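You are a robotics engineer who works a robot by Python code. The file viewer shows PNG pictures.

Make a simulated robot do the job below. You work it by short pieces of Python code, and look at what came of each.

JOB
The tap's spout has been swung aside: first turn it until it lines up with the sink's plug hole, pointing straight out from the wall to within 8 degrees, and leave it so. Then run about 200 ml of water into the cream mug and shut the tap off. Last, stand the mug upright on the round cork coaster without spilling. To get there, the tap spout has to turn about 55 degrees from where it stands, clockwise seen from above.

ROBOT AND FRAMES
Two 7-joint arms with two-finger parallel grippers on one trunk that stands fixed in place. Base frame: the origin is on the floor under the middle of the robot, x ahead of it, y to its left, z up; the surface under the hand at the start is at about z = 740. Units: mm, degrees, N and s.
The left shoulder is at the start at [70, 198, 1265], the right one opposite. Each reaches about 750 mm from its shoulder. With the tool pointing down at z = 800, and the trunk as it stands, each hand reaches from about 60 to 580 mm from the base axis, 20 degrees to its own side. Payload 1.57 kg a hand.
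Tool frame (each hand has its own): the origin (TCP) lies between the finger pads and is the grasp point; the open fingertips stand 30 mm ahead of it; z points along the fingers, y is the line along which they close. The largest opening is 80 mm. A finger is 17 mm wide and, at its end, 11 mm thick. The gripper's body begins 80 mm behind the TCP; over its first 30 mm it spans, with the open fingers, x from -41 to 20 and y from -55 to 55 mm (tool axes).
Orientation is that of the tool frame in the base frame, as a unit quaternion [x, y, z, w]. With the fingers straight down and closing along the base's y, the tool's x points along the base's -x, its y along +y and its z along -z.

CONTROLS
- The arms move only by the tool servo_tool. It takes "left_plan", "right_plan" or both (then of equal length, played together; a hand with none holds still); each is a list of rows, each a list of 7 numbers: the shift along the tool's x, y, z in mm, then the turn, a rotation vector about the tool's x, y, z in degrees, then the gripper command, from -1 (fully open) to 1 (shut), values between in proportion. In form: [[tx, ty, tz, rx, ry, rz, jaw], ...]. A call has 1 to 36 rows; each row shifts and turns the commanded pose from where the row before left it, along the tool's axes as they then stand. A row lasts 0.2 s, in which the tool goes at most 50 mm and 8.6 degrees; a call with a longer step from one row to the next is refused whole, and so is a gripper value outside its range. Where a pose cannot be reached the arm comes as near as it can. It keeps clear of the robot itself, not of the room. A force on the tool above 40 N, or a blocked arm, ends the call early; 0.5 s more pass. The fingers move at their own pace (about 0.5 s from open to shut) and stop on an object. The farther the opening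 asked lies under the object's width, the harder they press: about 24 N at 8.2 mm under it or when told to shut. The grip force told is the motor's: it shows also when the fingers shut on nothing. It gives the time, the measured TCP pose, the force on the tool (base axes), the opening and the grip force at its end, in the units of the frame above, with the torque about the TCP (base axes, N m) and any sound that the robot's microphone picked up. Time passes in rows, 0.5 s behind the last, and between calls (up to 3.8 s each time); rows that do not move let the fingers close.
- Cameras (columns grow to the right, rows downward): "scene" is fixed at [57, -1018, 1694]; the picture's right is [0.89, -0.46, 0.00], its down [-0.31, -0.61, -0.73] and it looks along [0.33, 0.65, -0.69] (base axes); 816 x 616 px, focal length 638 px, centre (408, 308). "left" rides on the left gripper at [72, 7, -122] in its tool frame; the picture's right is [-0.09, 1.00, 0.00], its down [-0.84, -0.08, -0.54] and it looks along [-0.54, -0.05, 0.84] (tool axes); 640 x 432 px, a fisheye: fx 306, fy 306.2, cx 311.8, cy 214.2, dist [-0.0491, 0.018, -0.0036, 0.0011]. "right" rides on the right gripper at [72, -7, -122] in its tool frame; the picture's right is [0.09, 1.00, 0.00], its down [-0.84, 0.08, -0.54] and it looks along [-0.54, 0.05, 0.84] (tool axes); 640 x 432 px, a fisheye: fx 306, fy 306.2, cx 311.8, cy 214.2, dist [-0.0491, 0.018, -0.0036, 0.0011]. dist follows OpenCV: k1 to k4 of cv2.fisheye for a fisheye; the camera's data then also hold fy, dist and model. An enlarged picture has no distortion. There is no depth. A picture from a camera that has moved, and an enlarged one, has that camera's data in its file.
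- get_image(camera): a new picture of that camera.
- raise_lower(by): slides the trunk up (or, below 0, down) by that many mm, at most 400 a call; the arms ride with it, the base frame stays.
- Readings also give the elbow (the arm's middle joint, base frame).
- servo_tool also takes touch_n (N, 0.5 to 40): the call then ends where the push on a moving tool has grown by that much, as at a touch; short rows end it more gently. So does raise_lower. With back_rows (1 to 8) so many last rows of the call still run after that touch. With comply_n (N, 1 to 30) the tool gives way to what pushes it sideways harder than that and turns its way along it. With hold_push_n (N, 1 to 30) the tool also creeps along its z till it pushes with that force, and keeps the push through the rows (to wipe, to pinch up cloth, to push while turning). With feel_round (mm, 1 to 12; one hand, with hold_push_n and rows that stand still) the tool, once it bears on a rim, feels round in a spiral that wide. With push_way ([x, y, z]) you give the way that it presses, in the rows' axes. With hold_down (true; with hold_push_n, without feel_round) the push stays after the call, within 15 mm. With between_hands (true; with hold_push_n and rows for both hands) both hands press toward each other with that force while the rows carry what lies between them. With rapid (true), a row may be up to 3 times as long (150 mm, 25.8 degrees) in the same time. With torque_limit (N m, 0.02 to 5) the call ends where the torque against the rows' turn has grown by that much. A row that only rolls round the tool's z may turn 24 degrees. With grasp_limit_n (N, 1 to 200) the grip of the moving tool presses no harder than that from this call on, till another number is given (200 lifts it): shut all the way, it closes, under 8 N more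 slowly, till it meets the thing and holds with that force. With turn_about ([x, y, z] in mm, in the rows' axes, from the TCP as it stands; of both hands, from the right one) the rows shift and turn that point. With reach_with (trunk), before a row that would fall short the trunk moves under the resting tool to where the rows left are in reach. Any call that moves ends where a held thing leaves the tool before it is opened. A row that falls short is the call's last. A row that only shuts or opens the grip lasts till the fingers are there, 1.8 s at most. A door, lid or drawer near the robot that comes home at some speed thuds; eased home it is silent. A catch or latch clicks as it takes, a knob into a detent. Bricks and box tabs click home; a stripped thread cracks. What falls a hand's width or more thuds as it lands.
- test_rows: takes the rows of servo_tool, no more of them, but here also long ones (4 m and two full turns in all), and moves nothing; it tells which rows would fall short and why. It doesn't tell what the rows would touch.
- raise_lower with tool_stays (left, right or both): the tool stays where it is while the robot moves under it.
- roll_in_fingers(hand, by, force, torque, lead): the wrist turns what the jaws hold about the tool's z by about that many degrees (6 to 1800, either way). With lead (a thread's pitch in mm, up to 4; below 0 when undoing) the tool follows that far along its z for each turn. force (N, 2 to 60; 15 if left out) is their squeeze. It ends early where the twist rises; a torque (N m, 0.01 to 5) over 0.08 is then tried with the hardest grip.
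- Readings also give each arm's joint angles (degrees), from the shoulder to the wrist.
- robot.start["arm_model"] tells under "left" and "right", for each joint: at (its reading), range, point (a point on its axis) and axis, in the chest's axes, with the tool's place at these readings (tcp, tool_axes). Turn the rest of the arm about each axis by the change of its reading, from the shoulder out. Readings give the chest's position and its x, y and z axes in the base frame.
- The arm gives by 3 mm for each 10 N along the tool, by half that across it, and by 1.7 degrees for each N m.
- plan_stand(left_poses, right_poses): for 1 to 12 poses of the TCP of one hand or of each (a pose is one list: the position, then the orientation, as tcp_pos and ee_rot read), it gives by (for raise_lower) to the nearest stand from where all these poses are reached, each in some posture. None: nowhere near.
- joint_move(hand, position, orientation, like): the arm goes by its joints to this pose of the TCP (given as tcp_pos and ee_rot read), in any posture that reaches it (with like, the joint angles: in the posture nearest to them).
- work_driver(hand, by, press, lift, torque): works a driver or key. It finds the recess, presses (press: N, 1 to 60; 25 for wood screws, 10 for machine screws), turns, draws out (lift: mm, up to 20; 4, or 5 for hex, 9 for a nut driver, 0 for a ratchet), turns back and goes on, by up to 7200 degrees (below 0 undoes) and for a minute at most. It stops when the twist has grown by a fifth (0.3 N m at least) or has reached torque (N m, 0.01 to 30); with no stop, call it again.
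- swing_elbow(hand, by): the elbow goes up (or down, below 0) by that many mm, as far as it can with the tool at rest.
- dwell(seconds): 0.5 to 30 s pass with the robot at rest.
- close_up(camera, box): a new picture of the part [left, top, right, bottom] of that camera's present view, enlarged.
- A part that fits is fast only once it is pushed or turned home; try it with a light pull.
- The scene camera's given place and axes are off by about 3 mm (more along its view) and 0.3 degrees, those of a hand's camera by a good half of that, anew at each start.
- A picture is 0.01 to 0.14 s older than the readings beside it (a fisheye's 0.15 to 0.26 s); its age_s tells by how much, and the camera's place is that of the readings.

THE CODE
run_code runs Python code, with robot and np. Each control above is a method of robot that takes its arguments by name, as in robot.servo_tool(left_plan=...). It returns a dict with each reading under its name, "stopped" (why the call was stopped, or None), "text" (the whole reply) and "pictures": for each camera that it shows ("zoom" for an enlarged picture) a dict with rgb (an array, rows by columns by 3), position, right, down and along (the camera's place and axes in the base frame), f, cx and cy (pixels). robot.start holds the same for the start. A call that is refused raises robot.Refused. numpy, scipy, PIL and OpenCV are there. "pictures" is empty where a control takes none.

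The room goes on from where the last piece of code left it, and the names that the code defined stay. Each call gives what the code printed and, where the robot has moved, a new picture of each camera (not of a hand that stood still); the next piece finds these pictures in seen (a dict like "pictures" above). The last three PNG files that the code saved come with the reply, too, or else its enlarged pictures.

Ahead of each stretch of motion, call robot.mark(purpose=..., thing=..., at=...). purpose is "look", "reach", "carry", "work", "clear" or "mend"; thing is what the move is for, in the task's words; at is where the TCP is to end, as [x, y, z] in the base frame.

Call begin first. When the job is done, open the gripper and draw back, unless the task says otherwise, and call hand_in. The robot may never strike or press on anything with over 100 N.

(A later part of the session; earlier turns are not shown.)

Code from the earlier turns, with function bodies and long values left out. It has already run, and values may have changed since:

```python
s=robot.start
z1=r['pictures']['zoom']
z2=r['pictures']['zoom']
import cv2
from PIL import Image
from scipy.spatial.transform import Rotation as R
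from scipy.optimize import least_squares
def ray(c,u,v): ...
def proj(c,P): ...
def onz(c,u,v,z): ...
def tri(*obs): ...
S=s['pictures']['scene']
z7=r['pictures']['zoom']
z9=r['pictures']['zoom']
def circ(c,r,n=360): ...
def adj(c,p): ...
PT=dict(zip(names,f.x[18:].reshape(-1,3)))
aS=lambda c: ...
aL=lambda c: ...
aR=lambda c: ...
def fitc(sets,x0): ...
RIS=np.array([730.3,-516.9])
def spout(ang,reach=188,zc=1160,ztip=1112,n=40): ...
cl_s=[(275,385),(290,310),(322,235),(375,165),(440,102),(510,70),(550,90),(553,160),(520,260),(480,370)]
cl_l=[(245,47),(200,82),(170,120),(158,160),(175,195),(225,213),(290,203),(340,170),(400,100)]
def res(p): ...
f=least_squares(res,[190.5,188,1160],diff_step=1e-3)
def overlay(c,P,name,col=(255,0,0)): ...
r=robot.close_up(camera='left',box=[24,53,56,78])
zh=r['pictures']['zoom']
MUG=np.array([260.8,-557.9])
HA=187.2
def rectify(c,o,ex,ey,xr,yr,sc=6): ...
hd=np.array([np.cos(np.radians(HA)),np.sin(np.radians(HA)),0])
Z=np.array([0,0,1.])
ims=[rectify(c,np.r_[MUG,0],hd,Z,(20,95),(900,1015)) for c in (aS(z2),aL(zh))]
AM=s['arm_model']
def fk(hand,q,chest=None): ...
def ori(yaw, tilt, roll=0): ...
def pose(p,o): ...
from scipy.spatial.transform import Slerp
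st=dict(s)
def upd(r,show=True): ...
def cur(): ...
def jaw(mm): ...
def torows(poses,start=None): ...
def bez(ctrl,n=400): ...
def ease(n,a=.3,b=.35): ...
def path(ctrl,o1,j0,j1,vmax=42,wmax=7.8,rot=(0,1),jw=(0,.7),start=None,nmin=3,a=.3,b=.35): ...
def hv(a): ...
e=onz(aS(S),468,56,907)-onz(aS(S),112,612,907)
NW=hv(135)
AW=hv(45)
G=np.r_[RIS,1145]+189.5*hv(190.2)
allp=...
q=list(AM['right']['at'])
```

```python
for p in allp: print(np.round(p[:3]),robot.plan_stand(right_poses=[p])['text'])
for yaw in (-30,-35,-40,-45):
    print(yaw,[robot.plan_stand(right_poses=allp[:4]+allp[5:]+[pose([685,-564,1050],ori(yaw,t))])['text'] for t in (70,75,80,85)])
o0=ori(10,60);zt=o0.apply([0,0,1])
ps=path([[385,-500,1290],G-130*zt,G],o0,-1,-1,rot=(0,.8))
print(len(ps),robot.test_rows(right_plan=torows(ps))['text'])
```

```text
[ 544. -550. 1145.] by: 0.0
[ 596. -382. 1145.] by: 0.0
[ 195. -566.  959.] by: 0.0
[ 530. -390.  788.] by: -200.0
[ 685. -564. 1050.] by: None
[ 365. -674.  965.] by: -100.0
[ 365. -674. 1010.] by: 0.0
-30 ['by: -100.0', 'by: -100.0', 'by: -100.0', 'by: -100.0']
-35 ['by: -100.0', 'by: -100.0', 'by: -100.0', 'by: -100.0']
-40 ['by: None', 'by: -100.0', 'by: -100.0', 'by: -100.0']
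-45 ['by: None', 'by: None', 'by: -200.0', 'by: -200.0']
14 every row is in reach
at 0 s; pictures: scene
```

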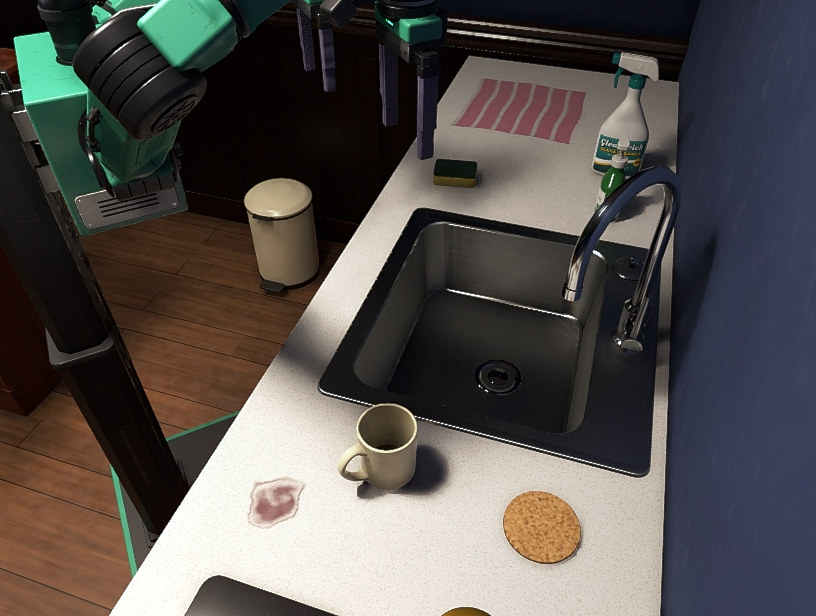

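```python
robot.mark(purpose='reach',thing="tap's spout",at=list(map(float,G)))
r=upd(robot.raise_lower(by=-130))
ps=path([[380,-500,1212],G-130*zt,G],o0,-1,jaw(60),rot=(0,.8))
t=robot.test_rows(right_plan=torows(ps))['text'];print(len(ps),t)
# clearance of fingers to the spout along the way
C=spout(190.2,189.5,1165,1108,120)
def fingerpts(p,o,j):
    h=(1-j)*20
    return np.array([p+o.apply([x,sg*(h+y),z]) for sg in(-1,1) for x in(-9,9) for y in(0,12) for z in np.arange(-80,31,10)])
cl=[np.min(np.linalg.norm(fingerpts(*q)[:,None]-C[None],axis=2))-12 for q in ps];print(np.round(cl))
if t.startswith('every') and min(cl)>8:
    r=upd(robot.servo_tool(right_plan=torows(ps)))
```

```text
time_s: 2.2
right_tcp_pos: [368.7, -395.0, 1215.5]
right_ee_rot: [0.001, 1.0, 0.0, -0.001]
right_ft_force: [0.1, 0.3, 0.4]
right_torque: [0.01, -0.02, -0.01]
right_opening: 80.0
right_grasp_force: 0.1
right_joint angles: [0.2, 131.5, 23.7, 86.3, 133.1, -110.3, 13.3]
right_elbow: [95.4, -379.0, 1310.3]
trunk travel left (down, up): [-709.0, 231.0]
chest position: [3.0, -2.2, 1135.2]
14 every row is in reach
[182. 173. 158. 139. 119.  99.  78.  56.  34.  18.  17.  18.  18.  18.]
time_s: 6.1
right_tcp_pos: [544.2, -550.5, 1145.1]
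right_ee_rot: [-0.076, 0.863, 0.045, 0.497]
right_ft_force: [0.1, -0.3, 0.5]
right_torque: [0.0, 0.01, 0.01]
right_opening: 60.0
right_grasp_force: 0.0
right_joint angles: [49.1, 70.9, -3.6, 74.3, 83.9, -73.9, -22.2]
right_elbow: [150.9, -433.3, 1103.2]
right joints allow a turn about the tool's z of: [230.0, -150.0]
trunk travel left (down, up): [-709.0, 231.0]
chest position: [2.1, -1.8, 1134.4]
at 6 s; pictures: scene, right, left
```

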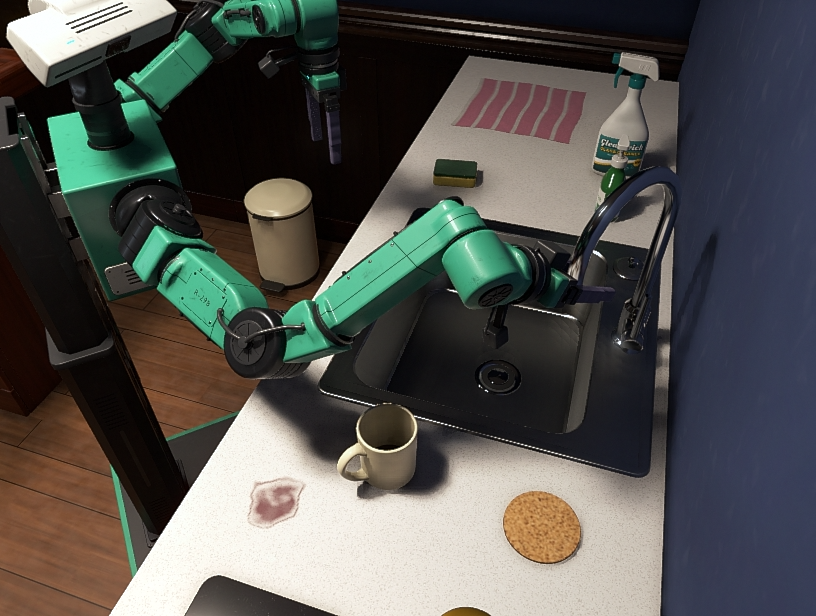

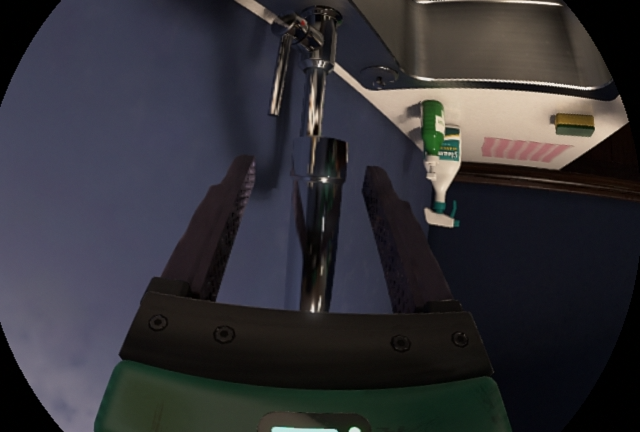

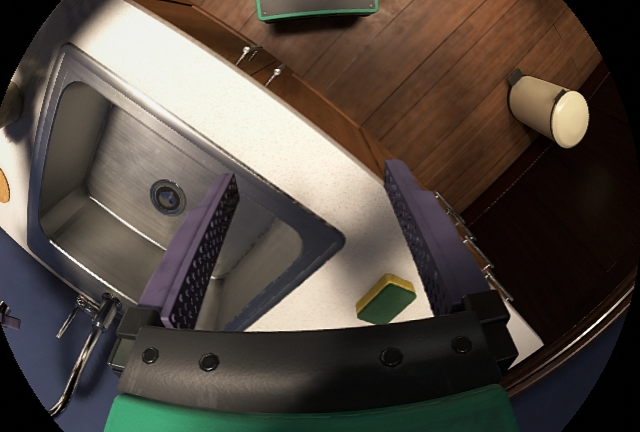

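```python
R1=seen['right'];p,o=cur()
print(proj(R1,[p,p+o.apply([0,0,30]),p+o.apply([0,30,30]),p+o.apply([0,-30,30])]),proj(R1,[G,[*G[:2],1110],PT['ltip'],PT['riser']]))
# lateral offset of the tube
for u,v in[(319.5,160),(317,220),(316,280)]:
    oo,d=ray(R1,u,v);h=hv(10);k=((G-oo)@h)/(d@h);q=oo+k*d;print(q,o.inv().apply(q-p))
r=robot.close_up(camera='right',box=[262,0,350,125]); zl=r['pictures']['zoom']
r=robot.close_up(camera='right',box=[270,5,325,60]); zl2=r['pictures']['zoom']
r=robot.close_up(camera='left',box=[65,285,125,335]); zl3=r['pictures']['zoom']
```

```text
[[310.71 206.95]
 [310.81 178.39]
 [364.29 183.24]
 [256.56 174.33]] [[311.01 206.78]
 [316.81 132.55]
 [269.94 115.49]
 [314.12  71.46]]
[ 543.41 -548.25 1123.02] [19.3   2.31 10.75]
[ 543.23 -547.26 1150.89] [-4.81  3.37 -3.23]
[ 542.91 -545.47 1179.47] [-29.53   5.26 -17.57]
at 6 s; pictures: 057_zoom.png, 058_zoom.png, 059_zoom.png
```

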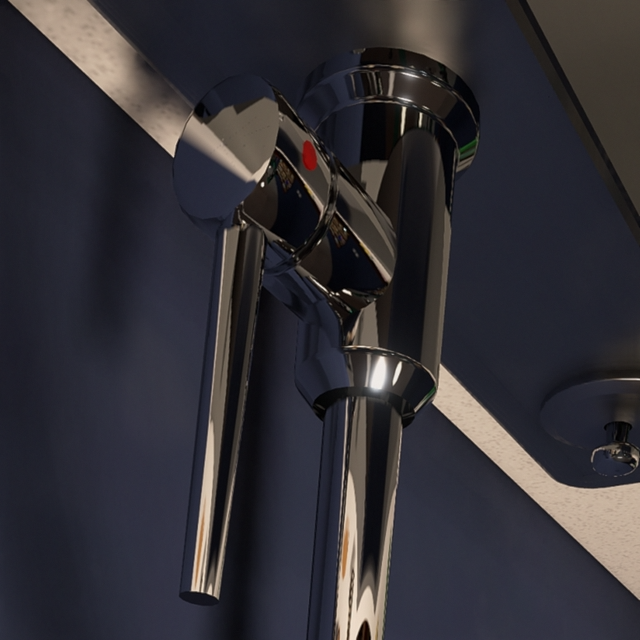

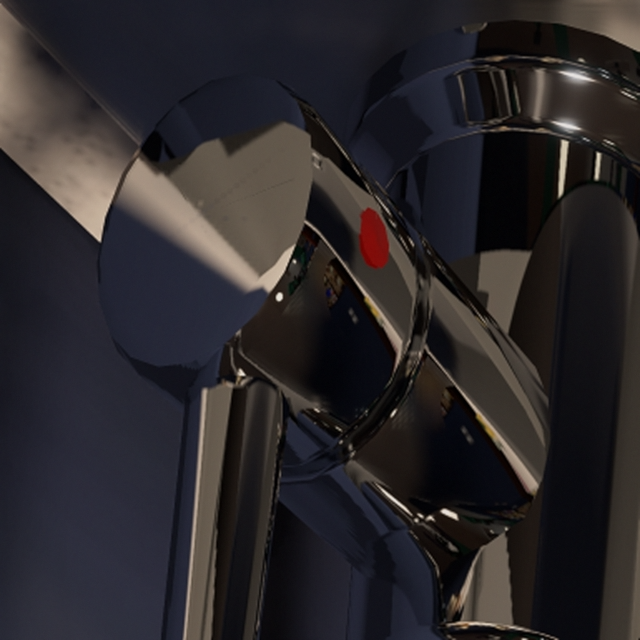

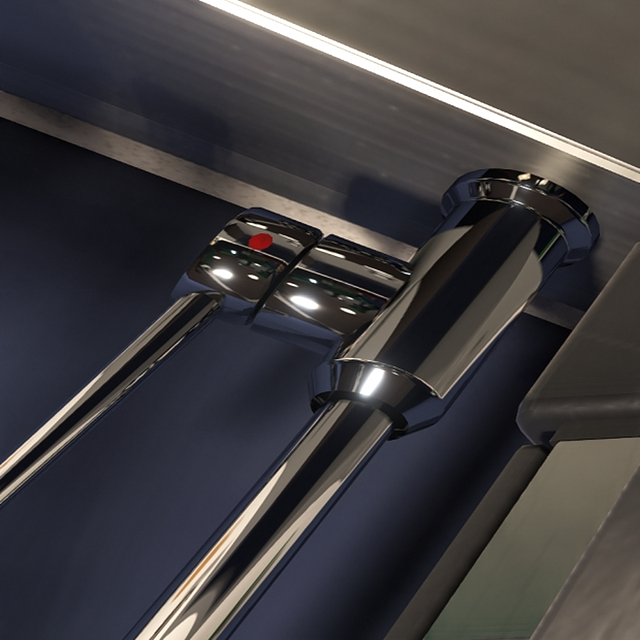

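```python
p,o=cur();g=p+o.apply([0,2.8,0])
a0=np.degrees(np.arctan2(*(g[:2]-RIS)[::-1]))%360;da=134.9-a0;print(a0,da)
c=np.r_[RIS,g[2]]
end=c+R.from_euler('z',da,degrees=True).apply(g-c)
robot.mark(purpose='work',thing="tap's spout",at=list(map(float,end)))
r=upd(robot.servo_tool(right_plan=torows([(g,o,jaw(34)),(g,o,1)]),grasp_limit_n=12))
g,o=cur()
ps=[(c+R.from_euler('z',da*e,degrees=True).apply(g-c),R.from_euler('z',da*e,degrees=True)*o,1) for e in ease(14)]
t=robot.test_rows(right_plan=torows(ps))['text'];print(t)
if t.startswith('every') and 15<st['right_opening']<30:
    r=upd(robot.servo_tool(right_plan=torows(ps)))
```

```text
189.38609456018943 -54.48609456018943
time_s: 8.1
right_tcp_pos: [543.9, -545.0, 1144.0]
right_ee_rot: [-0.075, 0.862, 0.044, 0.499]
right_ft_force: [1.3, -0.5, 0.8]
right_torque: [-0.06, -0.04, -0.06]
right_opening: 22.9
right_grasp_force: 12.2
right_joint angles: [45.9, 71.6, -1.7, 76.6, 84.4, -72.7, -20.8]
right_elbow: [145.3, -436.7, 1102.1]
right joints allow a turn about the tool's z of: [190.0, -150.0]
trunk travel left (down, up): [-709.0, 231.0]
chest position: [2.6, -2.0, 1134.4]
every row is in reach
time_s: 11.3
right_tcp_pos: [596.2, -382.3, 1146.2]
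right_ee_rot: [0.328, 0.802, -0.19, 0.462]
right_ft_force: [-3.6, 1.8, -2.2]
right_torque: [0.06, -0.11, -0.06]
right_opening: 22.9
right_grasp_force: 12.4
right_joint angles: [65.9, 44.1, -43.8, 95.5, 12.3, -99.9, 61.9]
right_elbow: [253.1, -354.8, 1074.8]
right joints allow a turn about the tool's z of: [160.0, -260.0]
trunk travel left (down, up): [-709.0, 231.0]
chest position: [2.9, -0.5, 1134.8]
at 11 s; pictures: scene, right
```

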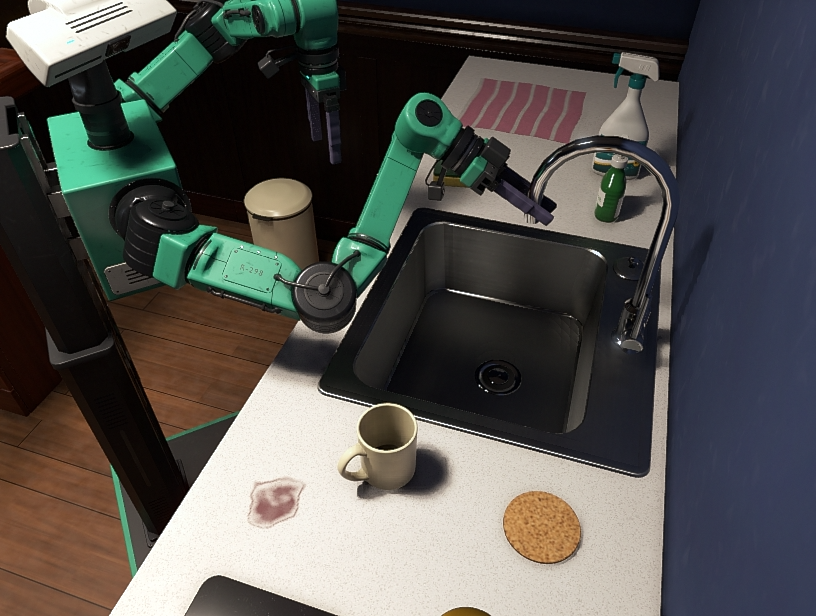

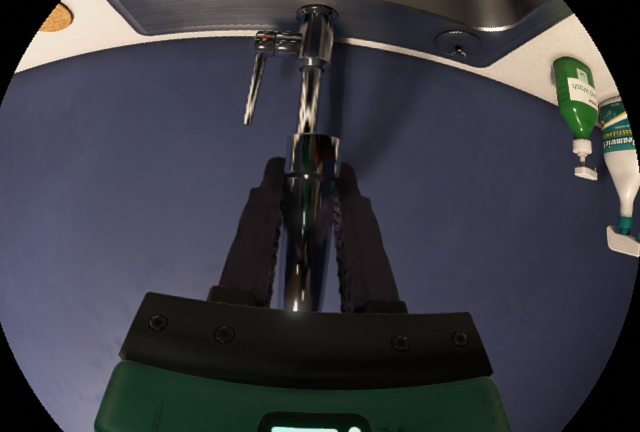

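```python
r=robot.close_up(camera='scene',box=[500,120,700,270]); zz=r['pictures']['zoom']
overlay(aS(zz),spout(135,189.5,1165,1110),'o1.png')
r=robot.close_up(camera='right',box=[230,0,350,130]); zl4=r['pictures']['zoom']
Image.fromarray(zl4['rgb']).save('o2.png')
MG=np.r_[MUG,959]+66*hv(HA);om=ori(HA-180,25);zm=om.apply([0,0,1])
p,o=cur();zt=o.apply([0,0,1])
PRE=MG-75*zm
ps=[(p,o,jaw(50)),(p-3*zt,o,jaw(56))]
ps+=path([p-140*zt+[0,0,-50],[420,-420,1130],PRE-50*zm+[60,0,10],PRE],om,jaw(56),jaw(50),rot=(.13,.95),start=ps[-1][:2])
print(len(ps),robot.test_rows(right_plan=torows(ps))['text'])
C=spout(135,189.5,1165,1108,120)
print(np.round([np.min(np.linalg.norm(fingerpts(*q)[:,None]-C[None],axis=2))-12 for q in ps]))
MC=np.vstack([circ([*MUG,z],40,40) for z in (1004,980,950)])
print(np.round([np.min(np.linalg.norm(fingerpts(*q)[:,None]-MC[None],axis=2)) for q in ps]))
for q in ps: 
    w=q[0]-210*q[1].apply([0,0,1]);print(q[0],w,round(np.linalg.norm(w-[70,-198,1135])))
```

```text
19 every row is in reach
[ 13.  16.  16.  15.  11.  30.  58.  92. 129. 168. 209. 250. 293. 336.
 375. 408. 430. 440. 442.]
[330. 328. 327. 323. 310. 283. 247. 210. 172. 136. 102.  74.  57.  43.
  30.  27.  33.  39.  41.]
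[ 596.2 -382.3 1146.2] [ 466.8  -254.7  1251.43] 417
[ 594.35 -380.48 1147.7 ] [ 464.95 -252.87 1252.93] 416
[ 591.73 -377.97 1148.26] [ 462.33 -250.37 1253.49] 413
[ 580.42 -368.85 1150.22] [ 451.01 -241.25 1255.44] 402
[ 556.8  -358.01 1152.13] [ 427.4  -230.41 1257.35] 379
[ 521.56 -357.82 1150.68] [ 390.83 -234.14 1258.9 ] 346
[ 483.31 -371.33 1145.3 ] [ 349.24 -260.98 1263.39] 314
[ 447.17 -391.31 1137.98] [ 311.44 -295.   1266.04] 291
[ 412.71 -413.77 1129.7 ] [ 277.12 -331.76 1267.5 ] 280
[ 379.12 -437.25 1120.72] [ 245.45 -369.64 1267.9 ] 279
[ 345.92 -461.03 1111.07] [ 215.96 -407.76 1267.19] 288
[ 312.84 -484.65 1100.69] [ 188.31 -445.52 1265.19] 304
[ 279.69 -507.75 1089.36] [ 162.26 -482.36 1261.59] 325
[ 246.68 -529.67 1076.81] [ 137.85 -517.39 1255.99] 348
[ 216.28 -548.26 1063.47] [ 116.62 -547.4  1248.31] 370
[ 191.33 -561.53 1050.08] [ 100.06 -569.55 1239.03] 387
[ 174.16 -568.45 1037.88] [  86.11 -579.57 1228.21] 393
[ 165.69 -570.15 1029.37] [  77.64 -581.27 1219.69] 393
[ 163.87 -570.14 1026.97] [  75.82 -581.27 1217.3 ] 392
at 11 s; pictures: scene, o1.png, o2.png
```

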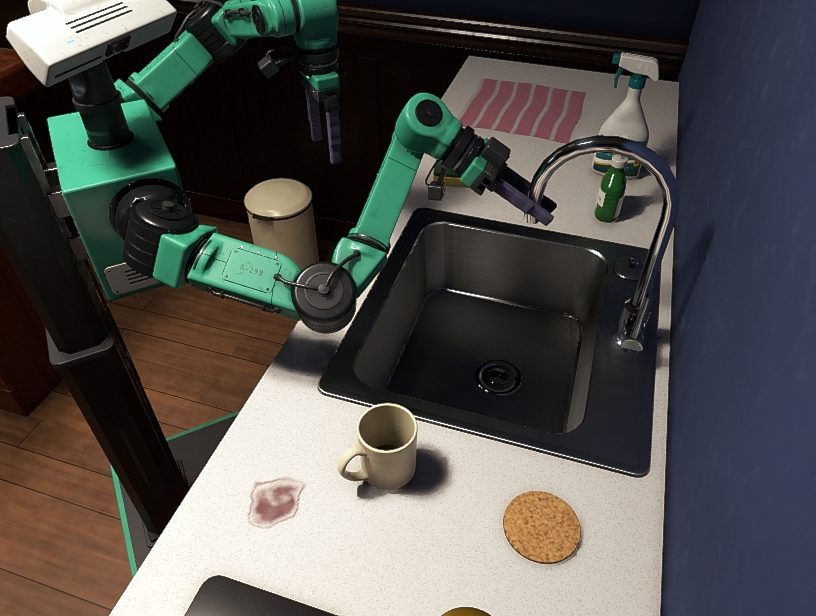

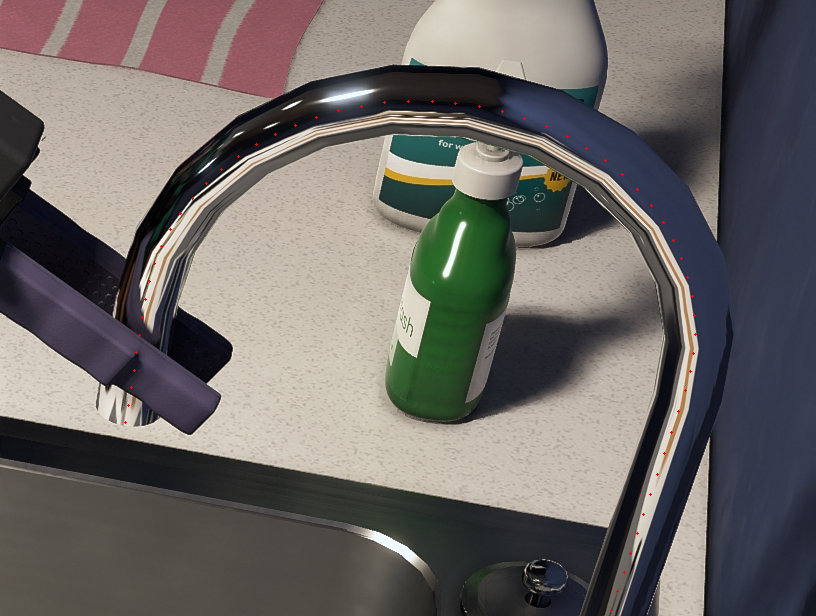

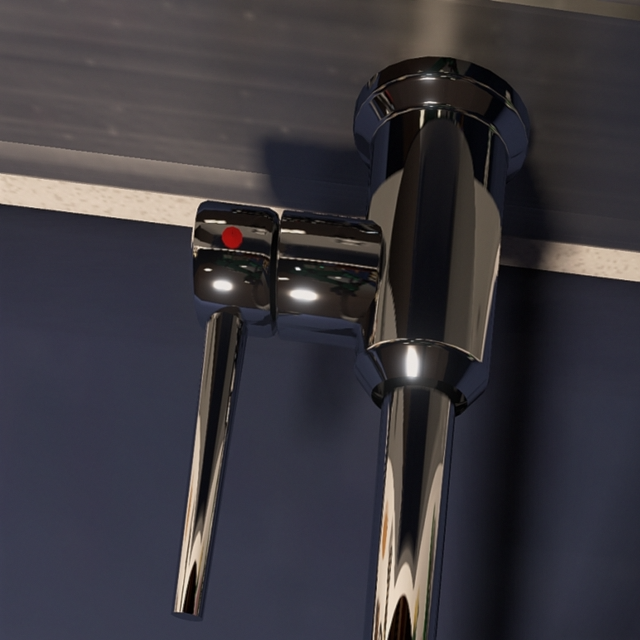

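```python
ps=[(p,o,jaw(56)),(p,o,jaw(60)),(p-4*zt,o,jaw(60))]
ps+=path([p-130*zt+[0,0,-50],[440,-440,1130],PRE-70*zm+[50,0,10],PRE],om,jaw(60),jaw(48),rot=(.11,.8),jw=(.3,.9),start=ps[-1][:2])
t=robot.test_rows(right_plan=torows(ps))['text'];print(len(ps),t)
c1=np.round([np.min(np.linalg.norm(fingerpts(*q)[:,None]-C[None],axis=2))-12 for q in ps])
c2=np.round([np.min(np.linalg.norm(fingerpts(*q)[:,None]-MC[None],axis=2)) for q in ps]);print(c1,c2)
print([round(np.linalg.norm(q[0]-210*q[1].apply([0,0,1])-[70,-198,1135])) for q in ps])
if t.startswith('every') and c1.min()>8 and c2.min()>25:
    robot.mark(purpose='reach',thing='cream mug',at=list(map(float,MG)))
    r=upd(robot.servo_tool(right_plan=torows(ps),grasp_limit_n=200));print(PRE)
```

```text
20 every row is in reach
[ 16.  18.  18.  18.  16.  11.  27.  55.  91. 130. 172. 214. 258. 303.
 347. 384. 414. 433. 441. 442.] [328. 326. 326. 325. 321. 305. 276. 240. 203. 168. 134. 102.  77.  63.
  50.  36.  33.  36.  40.  41.]
[417, 417, 415, 413, 401, 377, 345, 319, 303, 299, 305, 319, 338, 360, 383, 389, 393, 394, 393, 392]
time_s: 16.6
right_tcp_pos: [166.6, -571.6, 1025.3]
right_ee_rot: [-0.062, 0.974, 0.012, 0.216]
right_ft_force: [0.6, 0.4, 0.4]
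right_torque: [-0.01, 0.01, 0.01]
right_opening: 48.9
right_grasp_force: 0.1
right_joint angles: [-50.7, 42.8, 100.4, 112.8, 90.6, -113.9, -31.4]
right_elbow: [-62.0, -387.3, 1033.1]
right joints allow a turn about the tool's z of: [200.0, -140.0]
trunk travel left (down, up): [-709.0, 231.0]
chest position: [0.9, -2.2, 1135.7]
[ 163.87 -570.14 1026.97]
at 17 s; pictures: scene, right
```

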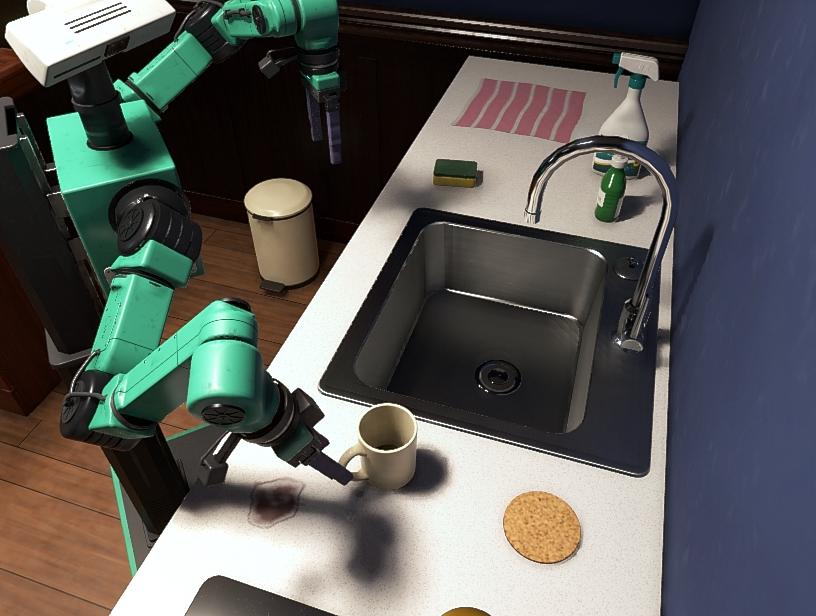

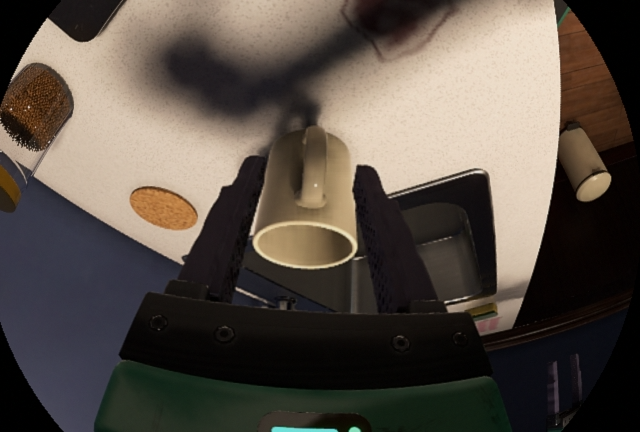

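```python
r=robot.close_up(camera='right',box=[230,115,390,275]); zm1=r['pictures']['zoom']
hc=np.array([(40,985),(55,990),(68,981),(72,966),(66,947),(55,932),(40,925)])
P=np.vstack([circ([*MUG,1003.5],39.8,90),circ([*MUG,907],39,90)]+[np.r_[MUG,z]+rr*hv(HA) for rr,z in hc])
overlay(zm1,P,'o1.png')
def swivel(q,ch=1135):
    _,_,pts=fk('right',q,ch);S_,E,W=pts[1],pts[3],pts[5];u=(W-S_)/np.linalg.norm(W-S_)
    e=E-S_-u*((E-S_)@u);d=-Z+u*u[2];d/=np.linalg.norm(d);return np.degrees(np.arctan2(np.cross(e,d)@u,e@d)),np.linalg.norm(e),E
for q in ([0.2,131.5,23.7,86.3,133.1,-110.3,13.3],[49.1,70.9,-3.6,74.3,83.9,-73.9,-22.2],[65.9,44.1,-43.8,95.5,12.3,-99.9,61.9],st['right_joint angles']):print(swivel(q))
```

```text
(np.float64(113.34305789456535), np.float64(148.70776004671936), array([  94.43, -376.96, 1310.  ]))
(np.float64(41.561067948209114), np.float64(117.99592162630546), array([ 151.18, -433.05, 1102.61]))
(np.float64(49.18904103001369), np.float64(175.99094291937686), array([ 254.2 , -357.64, 1075.97]))
(np.float64(44.26439955716909), np.float64(191.70761934860468), array([ -60.45, -387.44, 1035.14]))
at 17 s; pictures: o1.png
```

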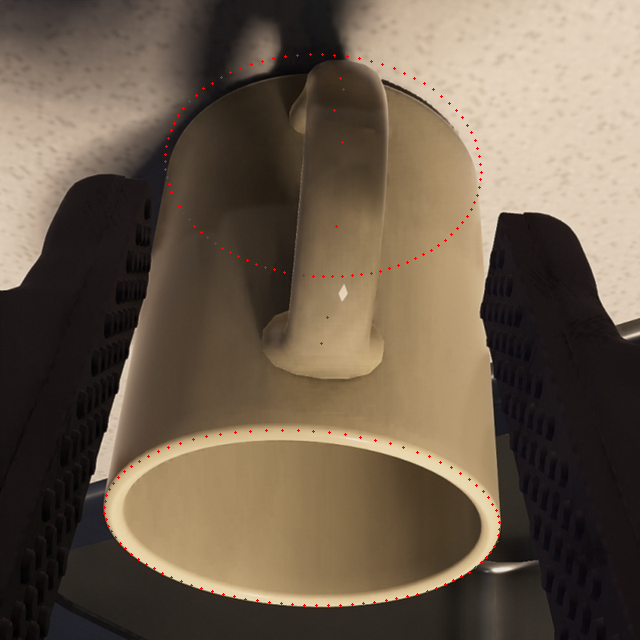

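```python
for u,v in [(125,506),(481,526),(305,440),(295,592),(104,505),(502,528),(305,429),(295,607)]:
    q=onz(zm1,u,v,1003.5);print(round(np.hypot(*(q[:2]-MUG)),1),end=' ')
HA=186.3
MG=np.r_[MUG,959]+66*hv(HA);om=ori(HA-180,25)
ps=path([MG],om,jaw(48),jaw(34),vmax=26)
print(len(ps),robot.test_rows(right_plan=torows(ps))['text'])
r=upd(robot.servo_tool(right_plan=torows(ps)));print(MG)
```

```text
35.8 36.2 36.4 32.5 39.8 40.3 40.2 41.4 4 every row is in reach
time_s: 18.4
right_tcp_pos: [197.6, -564.8, 958.2]
right_ee_rot: [-0.054, 0.975, 0.011, 0.216]
right_ft_force: [0.1, 0.4, 0.1]
right_torque: [-0.02, -0.01, 0.0]
right_opening: 34.0
right_grasp_force: 0.0
right_joint angles: [-48.7, 37.3, 86.4, 116.4, 83.5, -102.6, -32.1]
right_elbow: [-64.6, -373.8, 1012.6]
right joints allow a turn about the tool's z of: [200.0, -140.0]
trunk travel left (down, up): [-709.0, 231.0]
chest position: [0.9, -2.2, 1135.7]
[ 195.2  -565.14  959.  ]
at 18 s; pictures: scene, right
```

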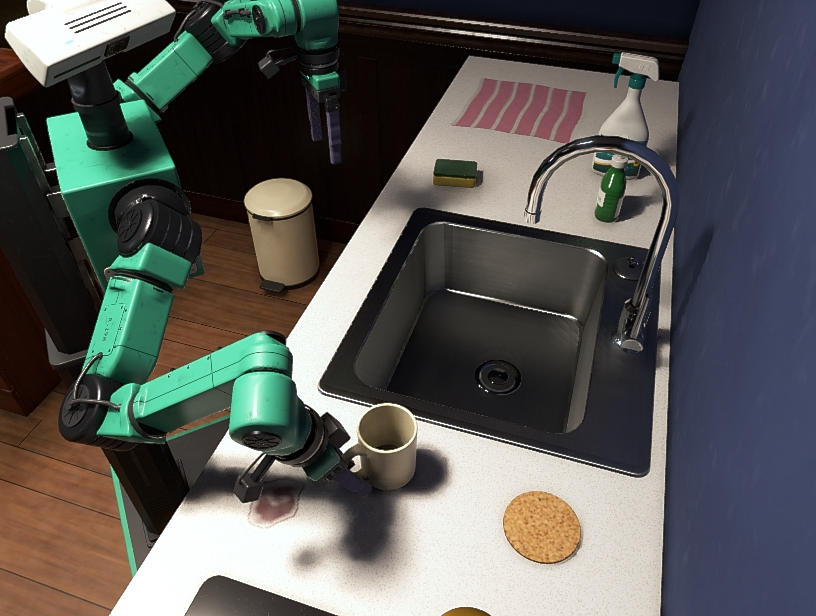

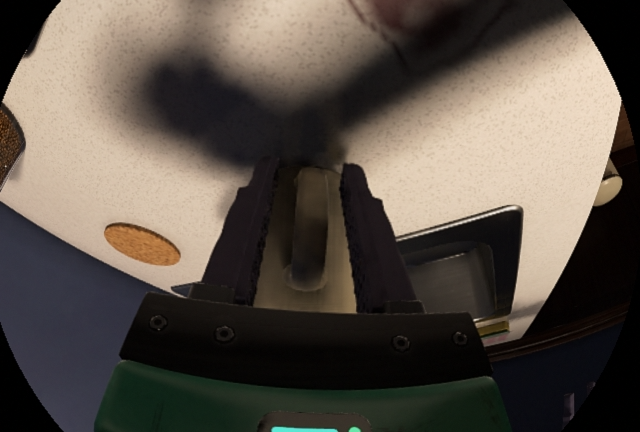

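```python
p,o=cur();g=p+1.5*hv(HA)
r=upd(robot.servo_tool(right_plan=torows([(g,o,jaw(20)),(g,o,1)])))
GR=cur()
zg0=robot.close_up(camera='scene',box=[320,385,460,505])['pictures']['zoom']
TIP=np.r_[RIS,0]+189.5*hv(135)
SG=np.r_[TIP[:2]+(GR[0][:2]-MUG),GR[0][2]-907+736]
if 8<st['right_opening']<20:
    robot.mark(purpose='carry',thing='cream mug',at=list(map(float,SG)))
    r=upd(robot.raise_lower(by=60))
    zg1=robot.close_up(camera='scene',box=[315,360,455,480])['pictures']['zoom']
```

```text
time_s: 19.4
right_tcp_pos: [194.5, -565.4, 958.6]
right_ee_rot: [-0.054, 0.975, 0.015, 0.215]
right_ft_force: [-0.1, 0.8, 0.3]
right_torque: [0.06, 0.01, 0.04]
right_opening: 14.1
right_grasp_force: 23.9
right_joint angles: [-48.7, 37.3, 86.6, 116.0, 83.7, -103.0, -32.5]
right_elbow: [-65.6, -371.0, 1015.6]
right joints allow a turn about the tool's z of: [200.0, -140.0]
trunk travel left (down, up): [-709.0, 231.0]
chest position: [1.0, -2.1, 1135.7]
time_s: 20.7
right_tcp_pos: [194.6, -567.2, 1017.1]
right_ee_rot: [-0.055, 0.975, 0.014, 0.215]
right_ft_force: [0.0, 0.5, -2.6]
right_torque: [-0.04, 0.18, 0.03]
right_opening: 14.0
right_grasp_force: 24.8
right_joint angles: [-49.7, 37.2, 86.8, 116.4, 84.2, -102.2, -32.3]
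right_elbow: [-65.7, -372.4, 1076.2]
trunk travel left (down, up): [-769.0, 171.0]
chest position: [2.7, -1.8, 1195.2]
at 21 s; pictures: scene, right, left, 076_zoom.png, 078_zoom.png
```

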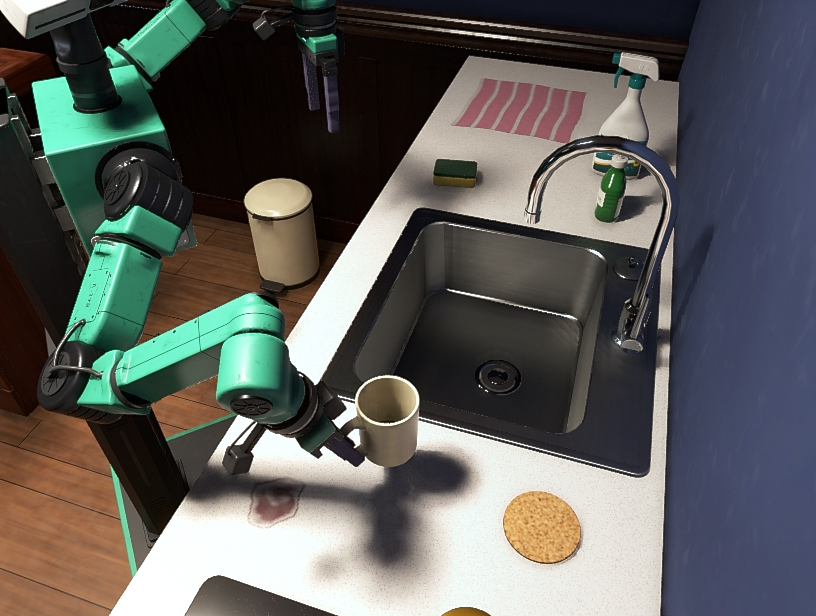

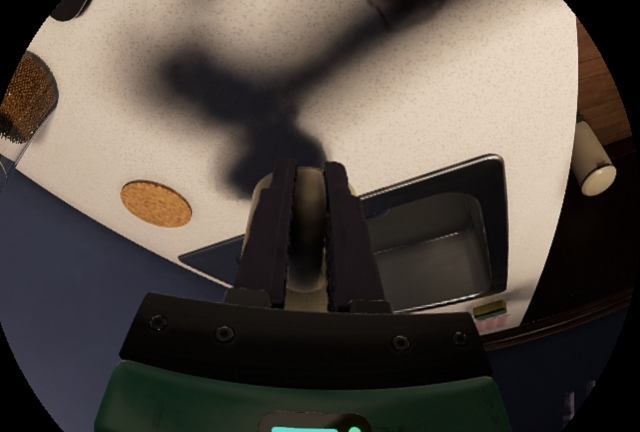

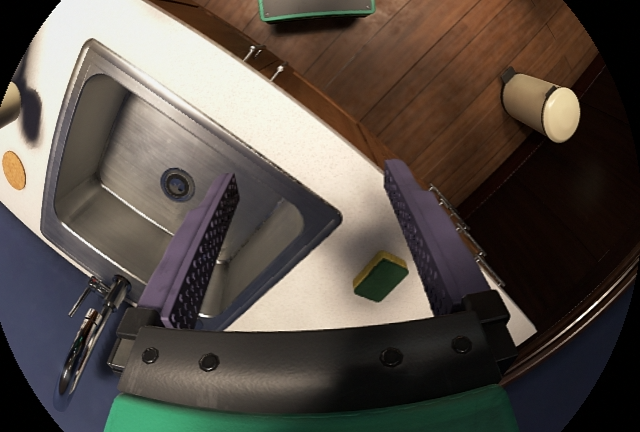

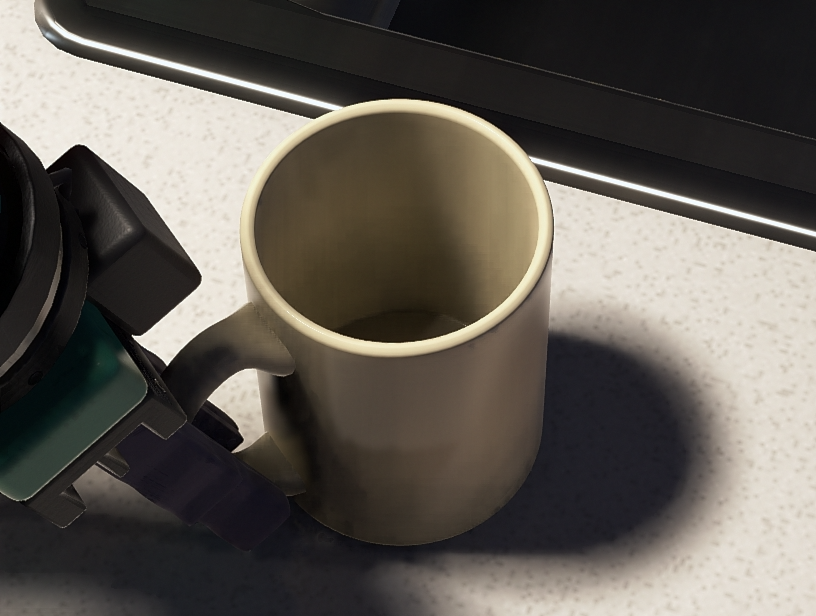

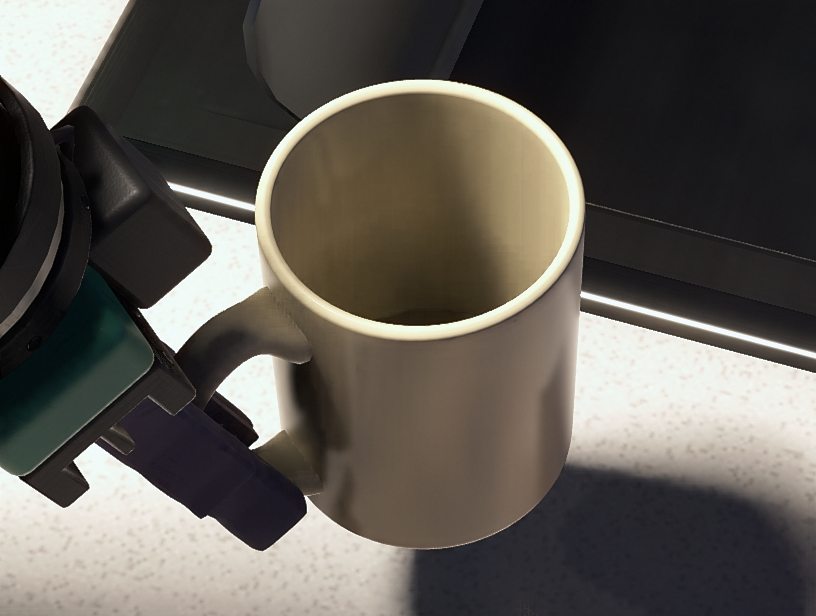

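```python
r=upd(robot.dwell(seconds=1.5));W0=r
# inner floor circle: from right camera (z7) and scene (z2)
fl_r=[(287,230),(289,280),(305,330),(335,377),(370,404),(296,185),(325,148),(365,128),(400,127)]
fl_s=[(335,323),(365,309),(400,304),(435,307),(460,317)]
def res(p):return [np.hypot(*(onz(c,u,v,p[0])[:2]-MUG))-p[1] for c,pts in((aR(z7),fl_r),(aS(z2),fl_s)) for u,v in pts]
f=least_squares(res,[915,35]);print('floor',f.x,np.array(f.fun))
print('inner rim',[round(np.hypot(*(onz(aS(z2),u,v,1002.5)[:2]-MUG)),1) for u,v in[(251,222),(535,222),(395,107),(390,336)]],[round(np.hypot(*(onz(aR(z7),u,v,1002.5)[:2]-MUG)),1) for u,v in[(146,185),(270,32),(450,260),(338,418)]])
p,o=cur()
print(fitc([(aS(zg1),[(254,208),(586,208),(423,79),(419,339)])],[261,-560,1062,40]))
P=np.array([onz(aS(zg1),u,v,1062) for u,v in [(254,208),(586,208),(423,79),(419,339)]]);mc=P.mean(0);print(mc)
overlay(aS(zg1),np.vstack([circ(mc,39.8,90),circ(mc-[0,0,94],37.5,90)]),'o1.png')
```

```text
time_s: 22.2
right_tcp_pos: [194.1, -567.1, 1017.4]
right_ee_rot: [-0.055, 0.975, 0.014, 0.215]
right_ft_force: [-0.3, 0.0, -2.2]
right_mean force: [-0.03, 0.03, -2.96]
right_torque: [-0.02, 0.17, 0.01]
right_opening: 14.0
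right_grasp_force: 24.5
right_joint angles: [-49.6, 37.2, 86.9, 116.3, 84.2, -102.2, -32.3]
right_elbow: [-65.0, -371.5, 1078.0]
trunk travel left (down, up): [-769.0, 171.0]
chest position: [2.4, -1.7, 1195.2]
floor [917.77  33.16] [-0.41 -0.22 -0.03  0.5   0.23  0.1  -0.37 -0.21  0.16 -0.29  0.15  0.1
  0.35 -0.03]
inner rim [np.float64(36.3), np.float64(36.6), np.float64(36.8), np.float64(34.6)] [np.float64(35.6), np.float64(36.0), np.float64(35.8), np.float64(36.1)]
(array([   57.43, -1017.72,  1693.92,     0.  ]), np.float64(1.0533906295619051e-05))
[ 262.35 -559.41 1062.  ]
at 22 s; pictures: scene, o1.png
```

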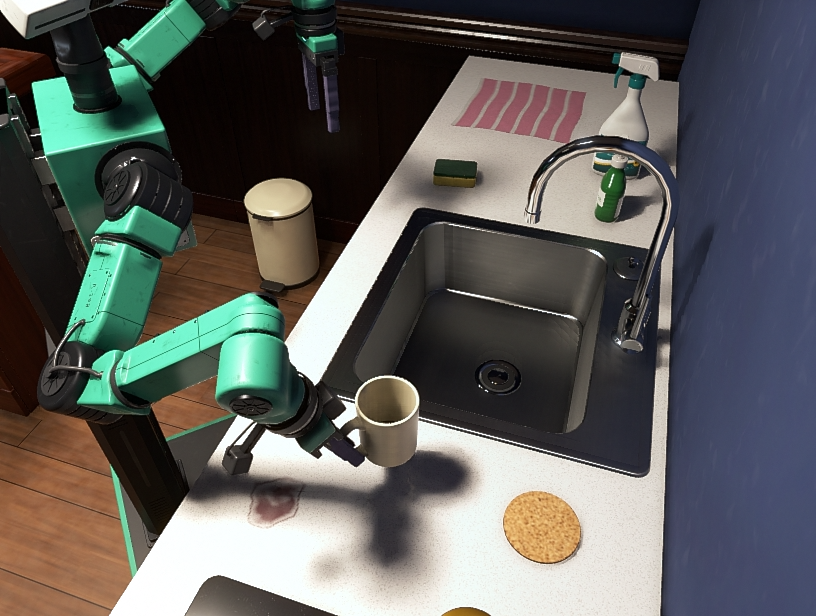

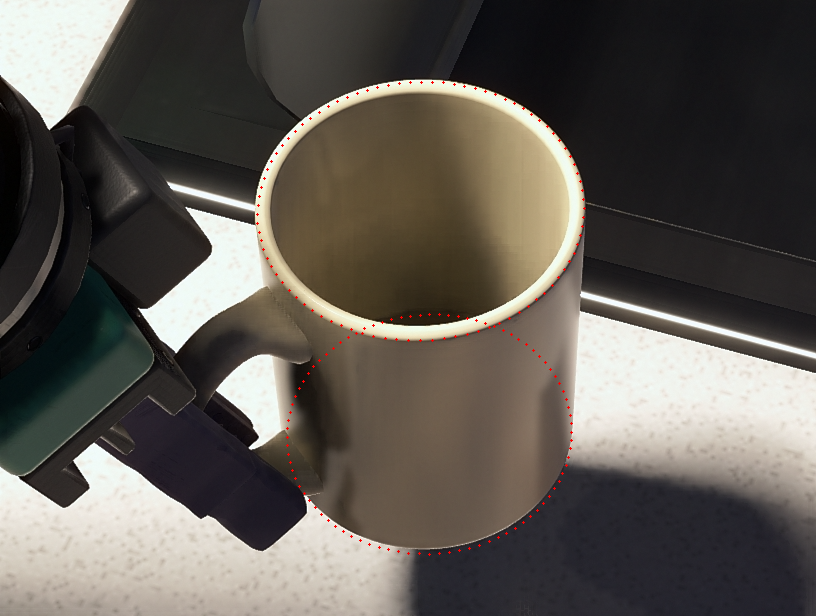

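```python
p,o=cur()
MT=o.inv().apply(np.r_[mc[:2]-[0.5,0],p[2]-51.5]-p)   # mug base centre in tool frame
def sinkclear(P):
    q=P-np.r_[RIS,0];x=np.abs(q@NW-232)-(187-65);y=np.abs(q@AW)-(233-65)
    d=65-(np.hypot(np.maximum(x,0),np.maximum(y,0))+np.minimum(np.maximum(x,y),0))  # >0 inside
    h=P[:,2]-912
    return np.where(h>0,np.hypot(h,np.maximum(d,0)),d-10).min()
def handpts(p,o,mug=False):
    T=[[x,y,z] for x in(55,100) for y in(-30,20) for z in(-145,-105)]+[[x,y,z] for x in(-45,25) for y in(-55,55) for z in(-80,-120)]+[[x,y,30] for x in(-9,9) for y in(-25,25)]+[[x,y,z] for x in(-55,55) for y in(-60,60) for z in(-160,-250)]
    P=p+o.apply(T)
    if mug:
        b=p+o.apply(MT);P=np.vstack([P,circ(b,40,16),circ(b+[0,0,97],40,16)])
    return P
os_=R.from_euler('z',-14,degrees=True)*o
SG=np.r_[TIP[:2]+2*NW[:2],736]-os_.apply(MT);print(SG)
ps=path([[380,-440,1030],[SG[0]-15,SG[1],985],SG+[0,0,14]],os_,1,1,vmax=40)
t=robot.test_rows(right_plan=torows(ps+[(SG-[0,0,8],os_,1)]))['text'];print(len(ps),t)
c1=np.round([sinkclear(handpts(q[0],q[1],True)) for q in ps]);c2=np.round([np.min(np.linalg.norm(handpts(q[0],q[1],True)[:,None]-C[None],axis=2))-12 for q in ps]);print(c1,c2)
if t.startswith('every') and min(c1)>20 and min(c2)>30:
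    robot.mark(purpose='carry',thing='cream mug',at=list(map(float,SG)))
    r=upd(robot.servo_tool(right_plan=torows(ps)))
    if r['stopped'] is None:
        p,o=cur()
        r=upd(robot.servo_tool(right_plan=torows([(p-[0,0,d],o,1) for d in np.cumsum([4,3,2,2,2,2,2,2,2,2])]),touch_n=2.5))
```

```text
[ 527.29 -372.55  787.5 ]
18 right hand would fall short: row 16, 17, 19 (row 16: joint 1 at its end (1 is at the shoulder); short by 6.0 mm and 0.0 degrees; another posture of the arm reaches the last pose; with reach_with the robot looks for a place from which the rows are in reach)
[54. 55. 55. 56. 55. 52. 48. 57. 71. 91. 94. 77. 58. 51. 41. 31. 31. 31.] [326. 314. 292. 262. 227. 191. 156. 125. 102.  92. 102. 121. 118. 127.
 132. 134. 137. 138.]
at 22 s; pictures: scene
```

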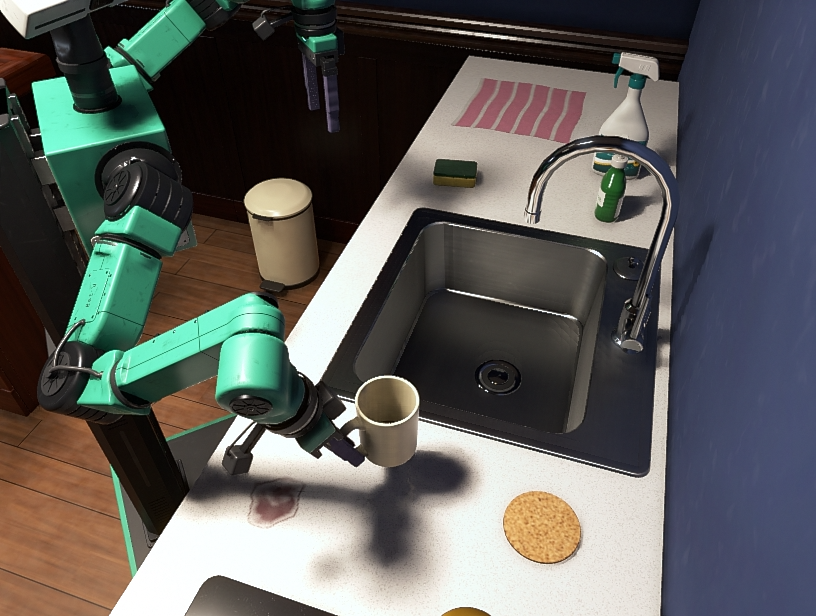

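```python
LO,HI=np.array(AM['right']['range']).T
def ik(p,o,sw,q0,ch):
    def res(q):
        a,b,_=fk('right',q,ch)
        return np.r_[a-p,3*(R.from_matrix(b)*o.inv()).as_rotvec(degrees=True),swivel(q,ch)[0]-sw]
    f=least_squares(res,q0);return f.x,f.cost
for sw in (20,45,70):
    q=np.array(st['right_joint angles']);print('sw',sw)
    for i,(a,b,_) in enumerate(ps):
        q,c_=ik(a,b,sw,q,1195)
        if i%2: print(i,np.round(q),round(c_,2),np.round(swivel(q,1195)[2]))
```

```text
sw 20
1 [ -16.   36.   77.  116.   63. -123.  -36.] 0.0 [  24. -365. 1014.]
3 [ -12.   34.   68.  122.   60. -122.  -27.] 0.0 [  41. -359. 1006.]
5 [  -5.   33.   53.  126.   53. -120.  -16.] 0.0 [  69. -353.  998.]
7 [   2.   32.   36.  125.   44. -115.   -7.] 0.0 [ 100. -343.  993.]
9 [   8.   30.   20.  118.   34. -107.   -0.] 0.0 [ 128. -330.  990.]
11 [ 12.  27.   8. 107.  27. -96.   4.] 0.0 [ 145. -314.  986.]
13 [ 14.  24.   1.  94.  22. -84.   6.] 0.0 [ 151. -301.  981.]
15 [ 14.  23.  -2.  86.  20. -75.   7.] 0.0 [ 154. -293.  979.]
17 [ 14.  22.  -2.  83.  20. -73.   7.] 0.0 [ 154. -292.  978.]
sw 45
1 [ -42.   38.   83.  117.   80. -106.  -30.] 0.0 [ -49. -373. 1060.]
3 [ -38.   39.   76.  123.   77. -104.  -20.] 0.0 [ -34. -377. 1054.]
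5 [ -31.   44.   61.  128.   70. -102.   -6.] 0.0 [  -2. -387. 1048.]
7 [-19.  48.  41. 127.  61. -99.   5.] 0.0 [  40. -395. 1043.]
9 [ -4.  49.  18. 120.  51. -94.  13.] 0.0 [  84. -392. 1037.]
11 [  7.  47.  -1. 109.  42. -86.  18.] 0.0 [ 118. -379. 1029.]
13 [ 12.  43. -13.  97.  36. -75.  21.] 0.0 [ 136. -363. 1018.]
15 [ 14.  40. -18.  89.  33. -68.  22.] 0.0 [ 143. -352. 1011.]
17 [ 14.  39. -19.  86.  33. -66.  22.] 0.0 [ 145. -349. 1010.]
sw 70
1 [-69.  39.  90. 117.  94. -87. -29.] 0.0 [ -95. -376. 1133.]
3 [-67.  43.  86. 124.  90. -85. -18.] 0.0 [ -81. -387. 1130.]
5 [-62.  51.  76. 128.  83. -83.  -2.] 0.0 [ -48. -408. 1126.]
7 [-50.  61.  59. 128.  74. -80.  12.] 0.0 [   3. -428. 1121.]
9 [-24.  68.  26. 122.  64. -77.  23.] 0.0 [  60. -434. 1113.]
11 [  6.  67. -13. 111.  55. -71.  30.] 0.0 [ 109. -425. 1097.]
13 [ 20.  61. -34.  99.  48. -63.  34.] 0.0 [ 138. -409. 1077.]
15 [ 23.  56. -41.  91.  45. -57.  35.] 0.0 [ 150. -396. 1063.]
17 [ 24.  55. -43.  88.  44. -55.  35.] 0.0 [ 153. -392. 1059.]
at 22 s; pictures: none, as the robot has not moved
```

```python
p,o=cur()
for dy in (0,-7,-14,-22):
    o2=R.from_euler('z',dy,degrees=True)*o;g=np.r_[TIP[:2]+2*NW[:2],736]-o2.apply(MT)
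    for c1_ in ([380,-440,1030],[430,-500,1030],[330,-400,1010]):
        ps=path([c1_,[g[0]-15,g[1],985],g+[0,0,14]],o2,1,1,vmax=40)
        print(dy,c1_,len(ps),min(sinkclear(handpts(q[0],q[1],True)) for q in ps).round(),robot.test_rows(right_plan=torows(ps+[(g-[0,0,6],o2,1)]))['text'][:170])
```

```text
0 [380, -440, 1030] 17 31.0 right hand would fall short: row 16, 17, 18 (row 16: joint 1 at its end (1 is at the shoulder); short by 11.0 mm and 0.0 degrees; another posture of the arm reaches the l
0 [430, -500, 1030] 18 31.0 right hand would fall short: row 16, 17, 19 (row 16: joint 1 at its end (1 is at the shoulder); short by 4.0 mm and 0.0 degrees; another posture of the arm reaches the la
0 [330, -400, 1010] 17 31.0 every row is in reach
-7 [380, -440, 1030] 18 46.0 right hand would fall short: row 16, 17, 19 (row 16: joint 1 at its end (1 is at the shoulder); short by 6.0 mm and 0.0 degrees; another posture of the arm reaches the la
-7 [430, -500, 1030] 18 46.0 right hand would fall short: row 16, 17, 19 (row 16: joint 1 at its end (1 is at the shoulder); short by 6.0 mm and 0.0 degrees; another posture of the arm reaches the la
-7 [330, -400, 1010] 18 38.0 right hand would fall short: row 16, 17, 19 (row 16: joint 1 at its end (1 is at the shoulder); short by 7.0 mm and 0.0 degrees; another posture of the arm reaches the la
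-14 [380, -440, 1030] 18 31.0 right hand would fall short: row 16, 17, 19 (row 16: joint 1 at its end (1 is at the shoulder); short by 6.0 mm and 0.0 degrees; another posture of the arm reaches the la
-14 [430, -500, 1030] 18 31.0 right hand would fall short: row 16, 17, 19 (row 16: joint 1 at its end (1 is at the shoulder); short by 6.0 mm and 0.0 degrees; another posture of the arm reaches the la
-14 [330, -400, 1010] 18 31.0 every row is in reach
-22 [380, -440, 1030] 18 16.0 right hand would fall short: row 16, 17, 19 (row 16: joint 1 at its end (1 is at the shoulder); short by 5.0 mm and 0.0 degrees; another posture of the arm reaches the la
-22 [430, -500, 1030] 18 16.0 right hand would fall short: row 16, 17, 19 (row 16: joint 1 at its end (1 is at the shoulder); short by 5.0 mm and 0.0 degrees; another posture of the arm reaches the la
-22 [330, -400, 1010] 18 16.0 right hand would fall short: row 16, 17, 19 (row 16: joint 1 at its end (1 is at the shoulder); short by 5.0 mm and 0.0 degrees; another posture of the arm reaches the la
at 22 s; pictures: scene
```

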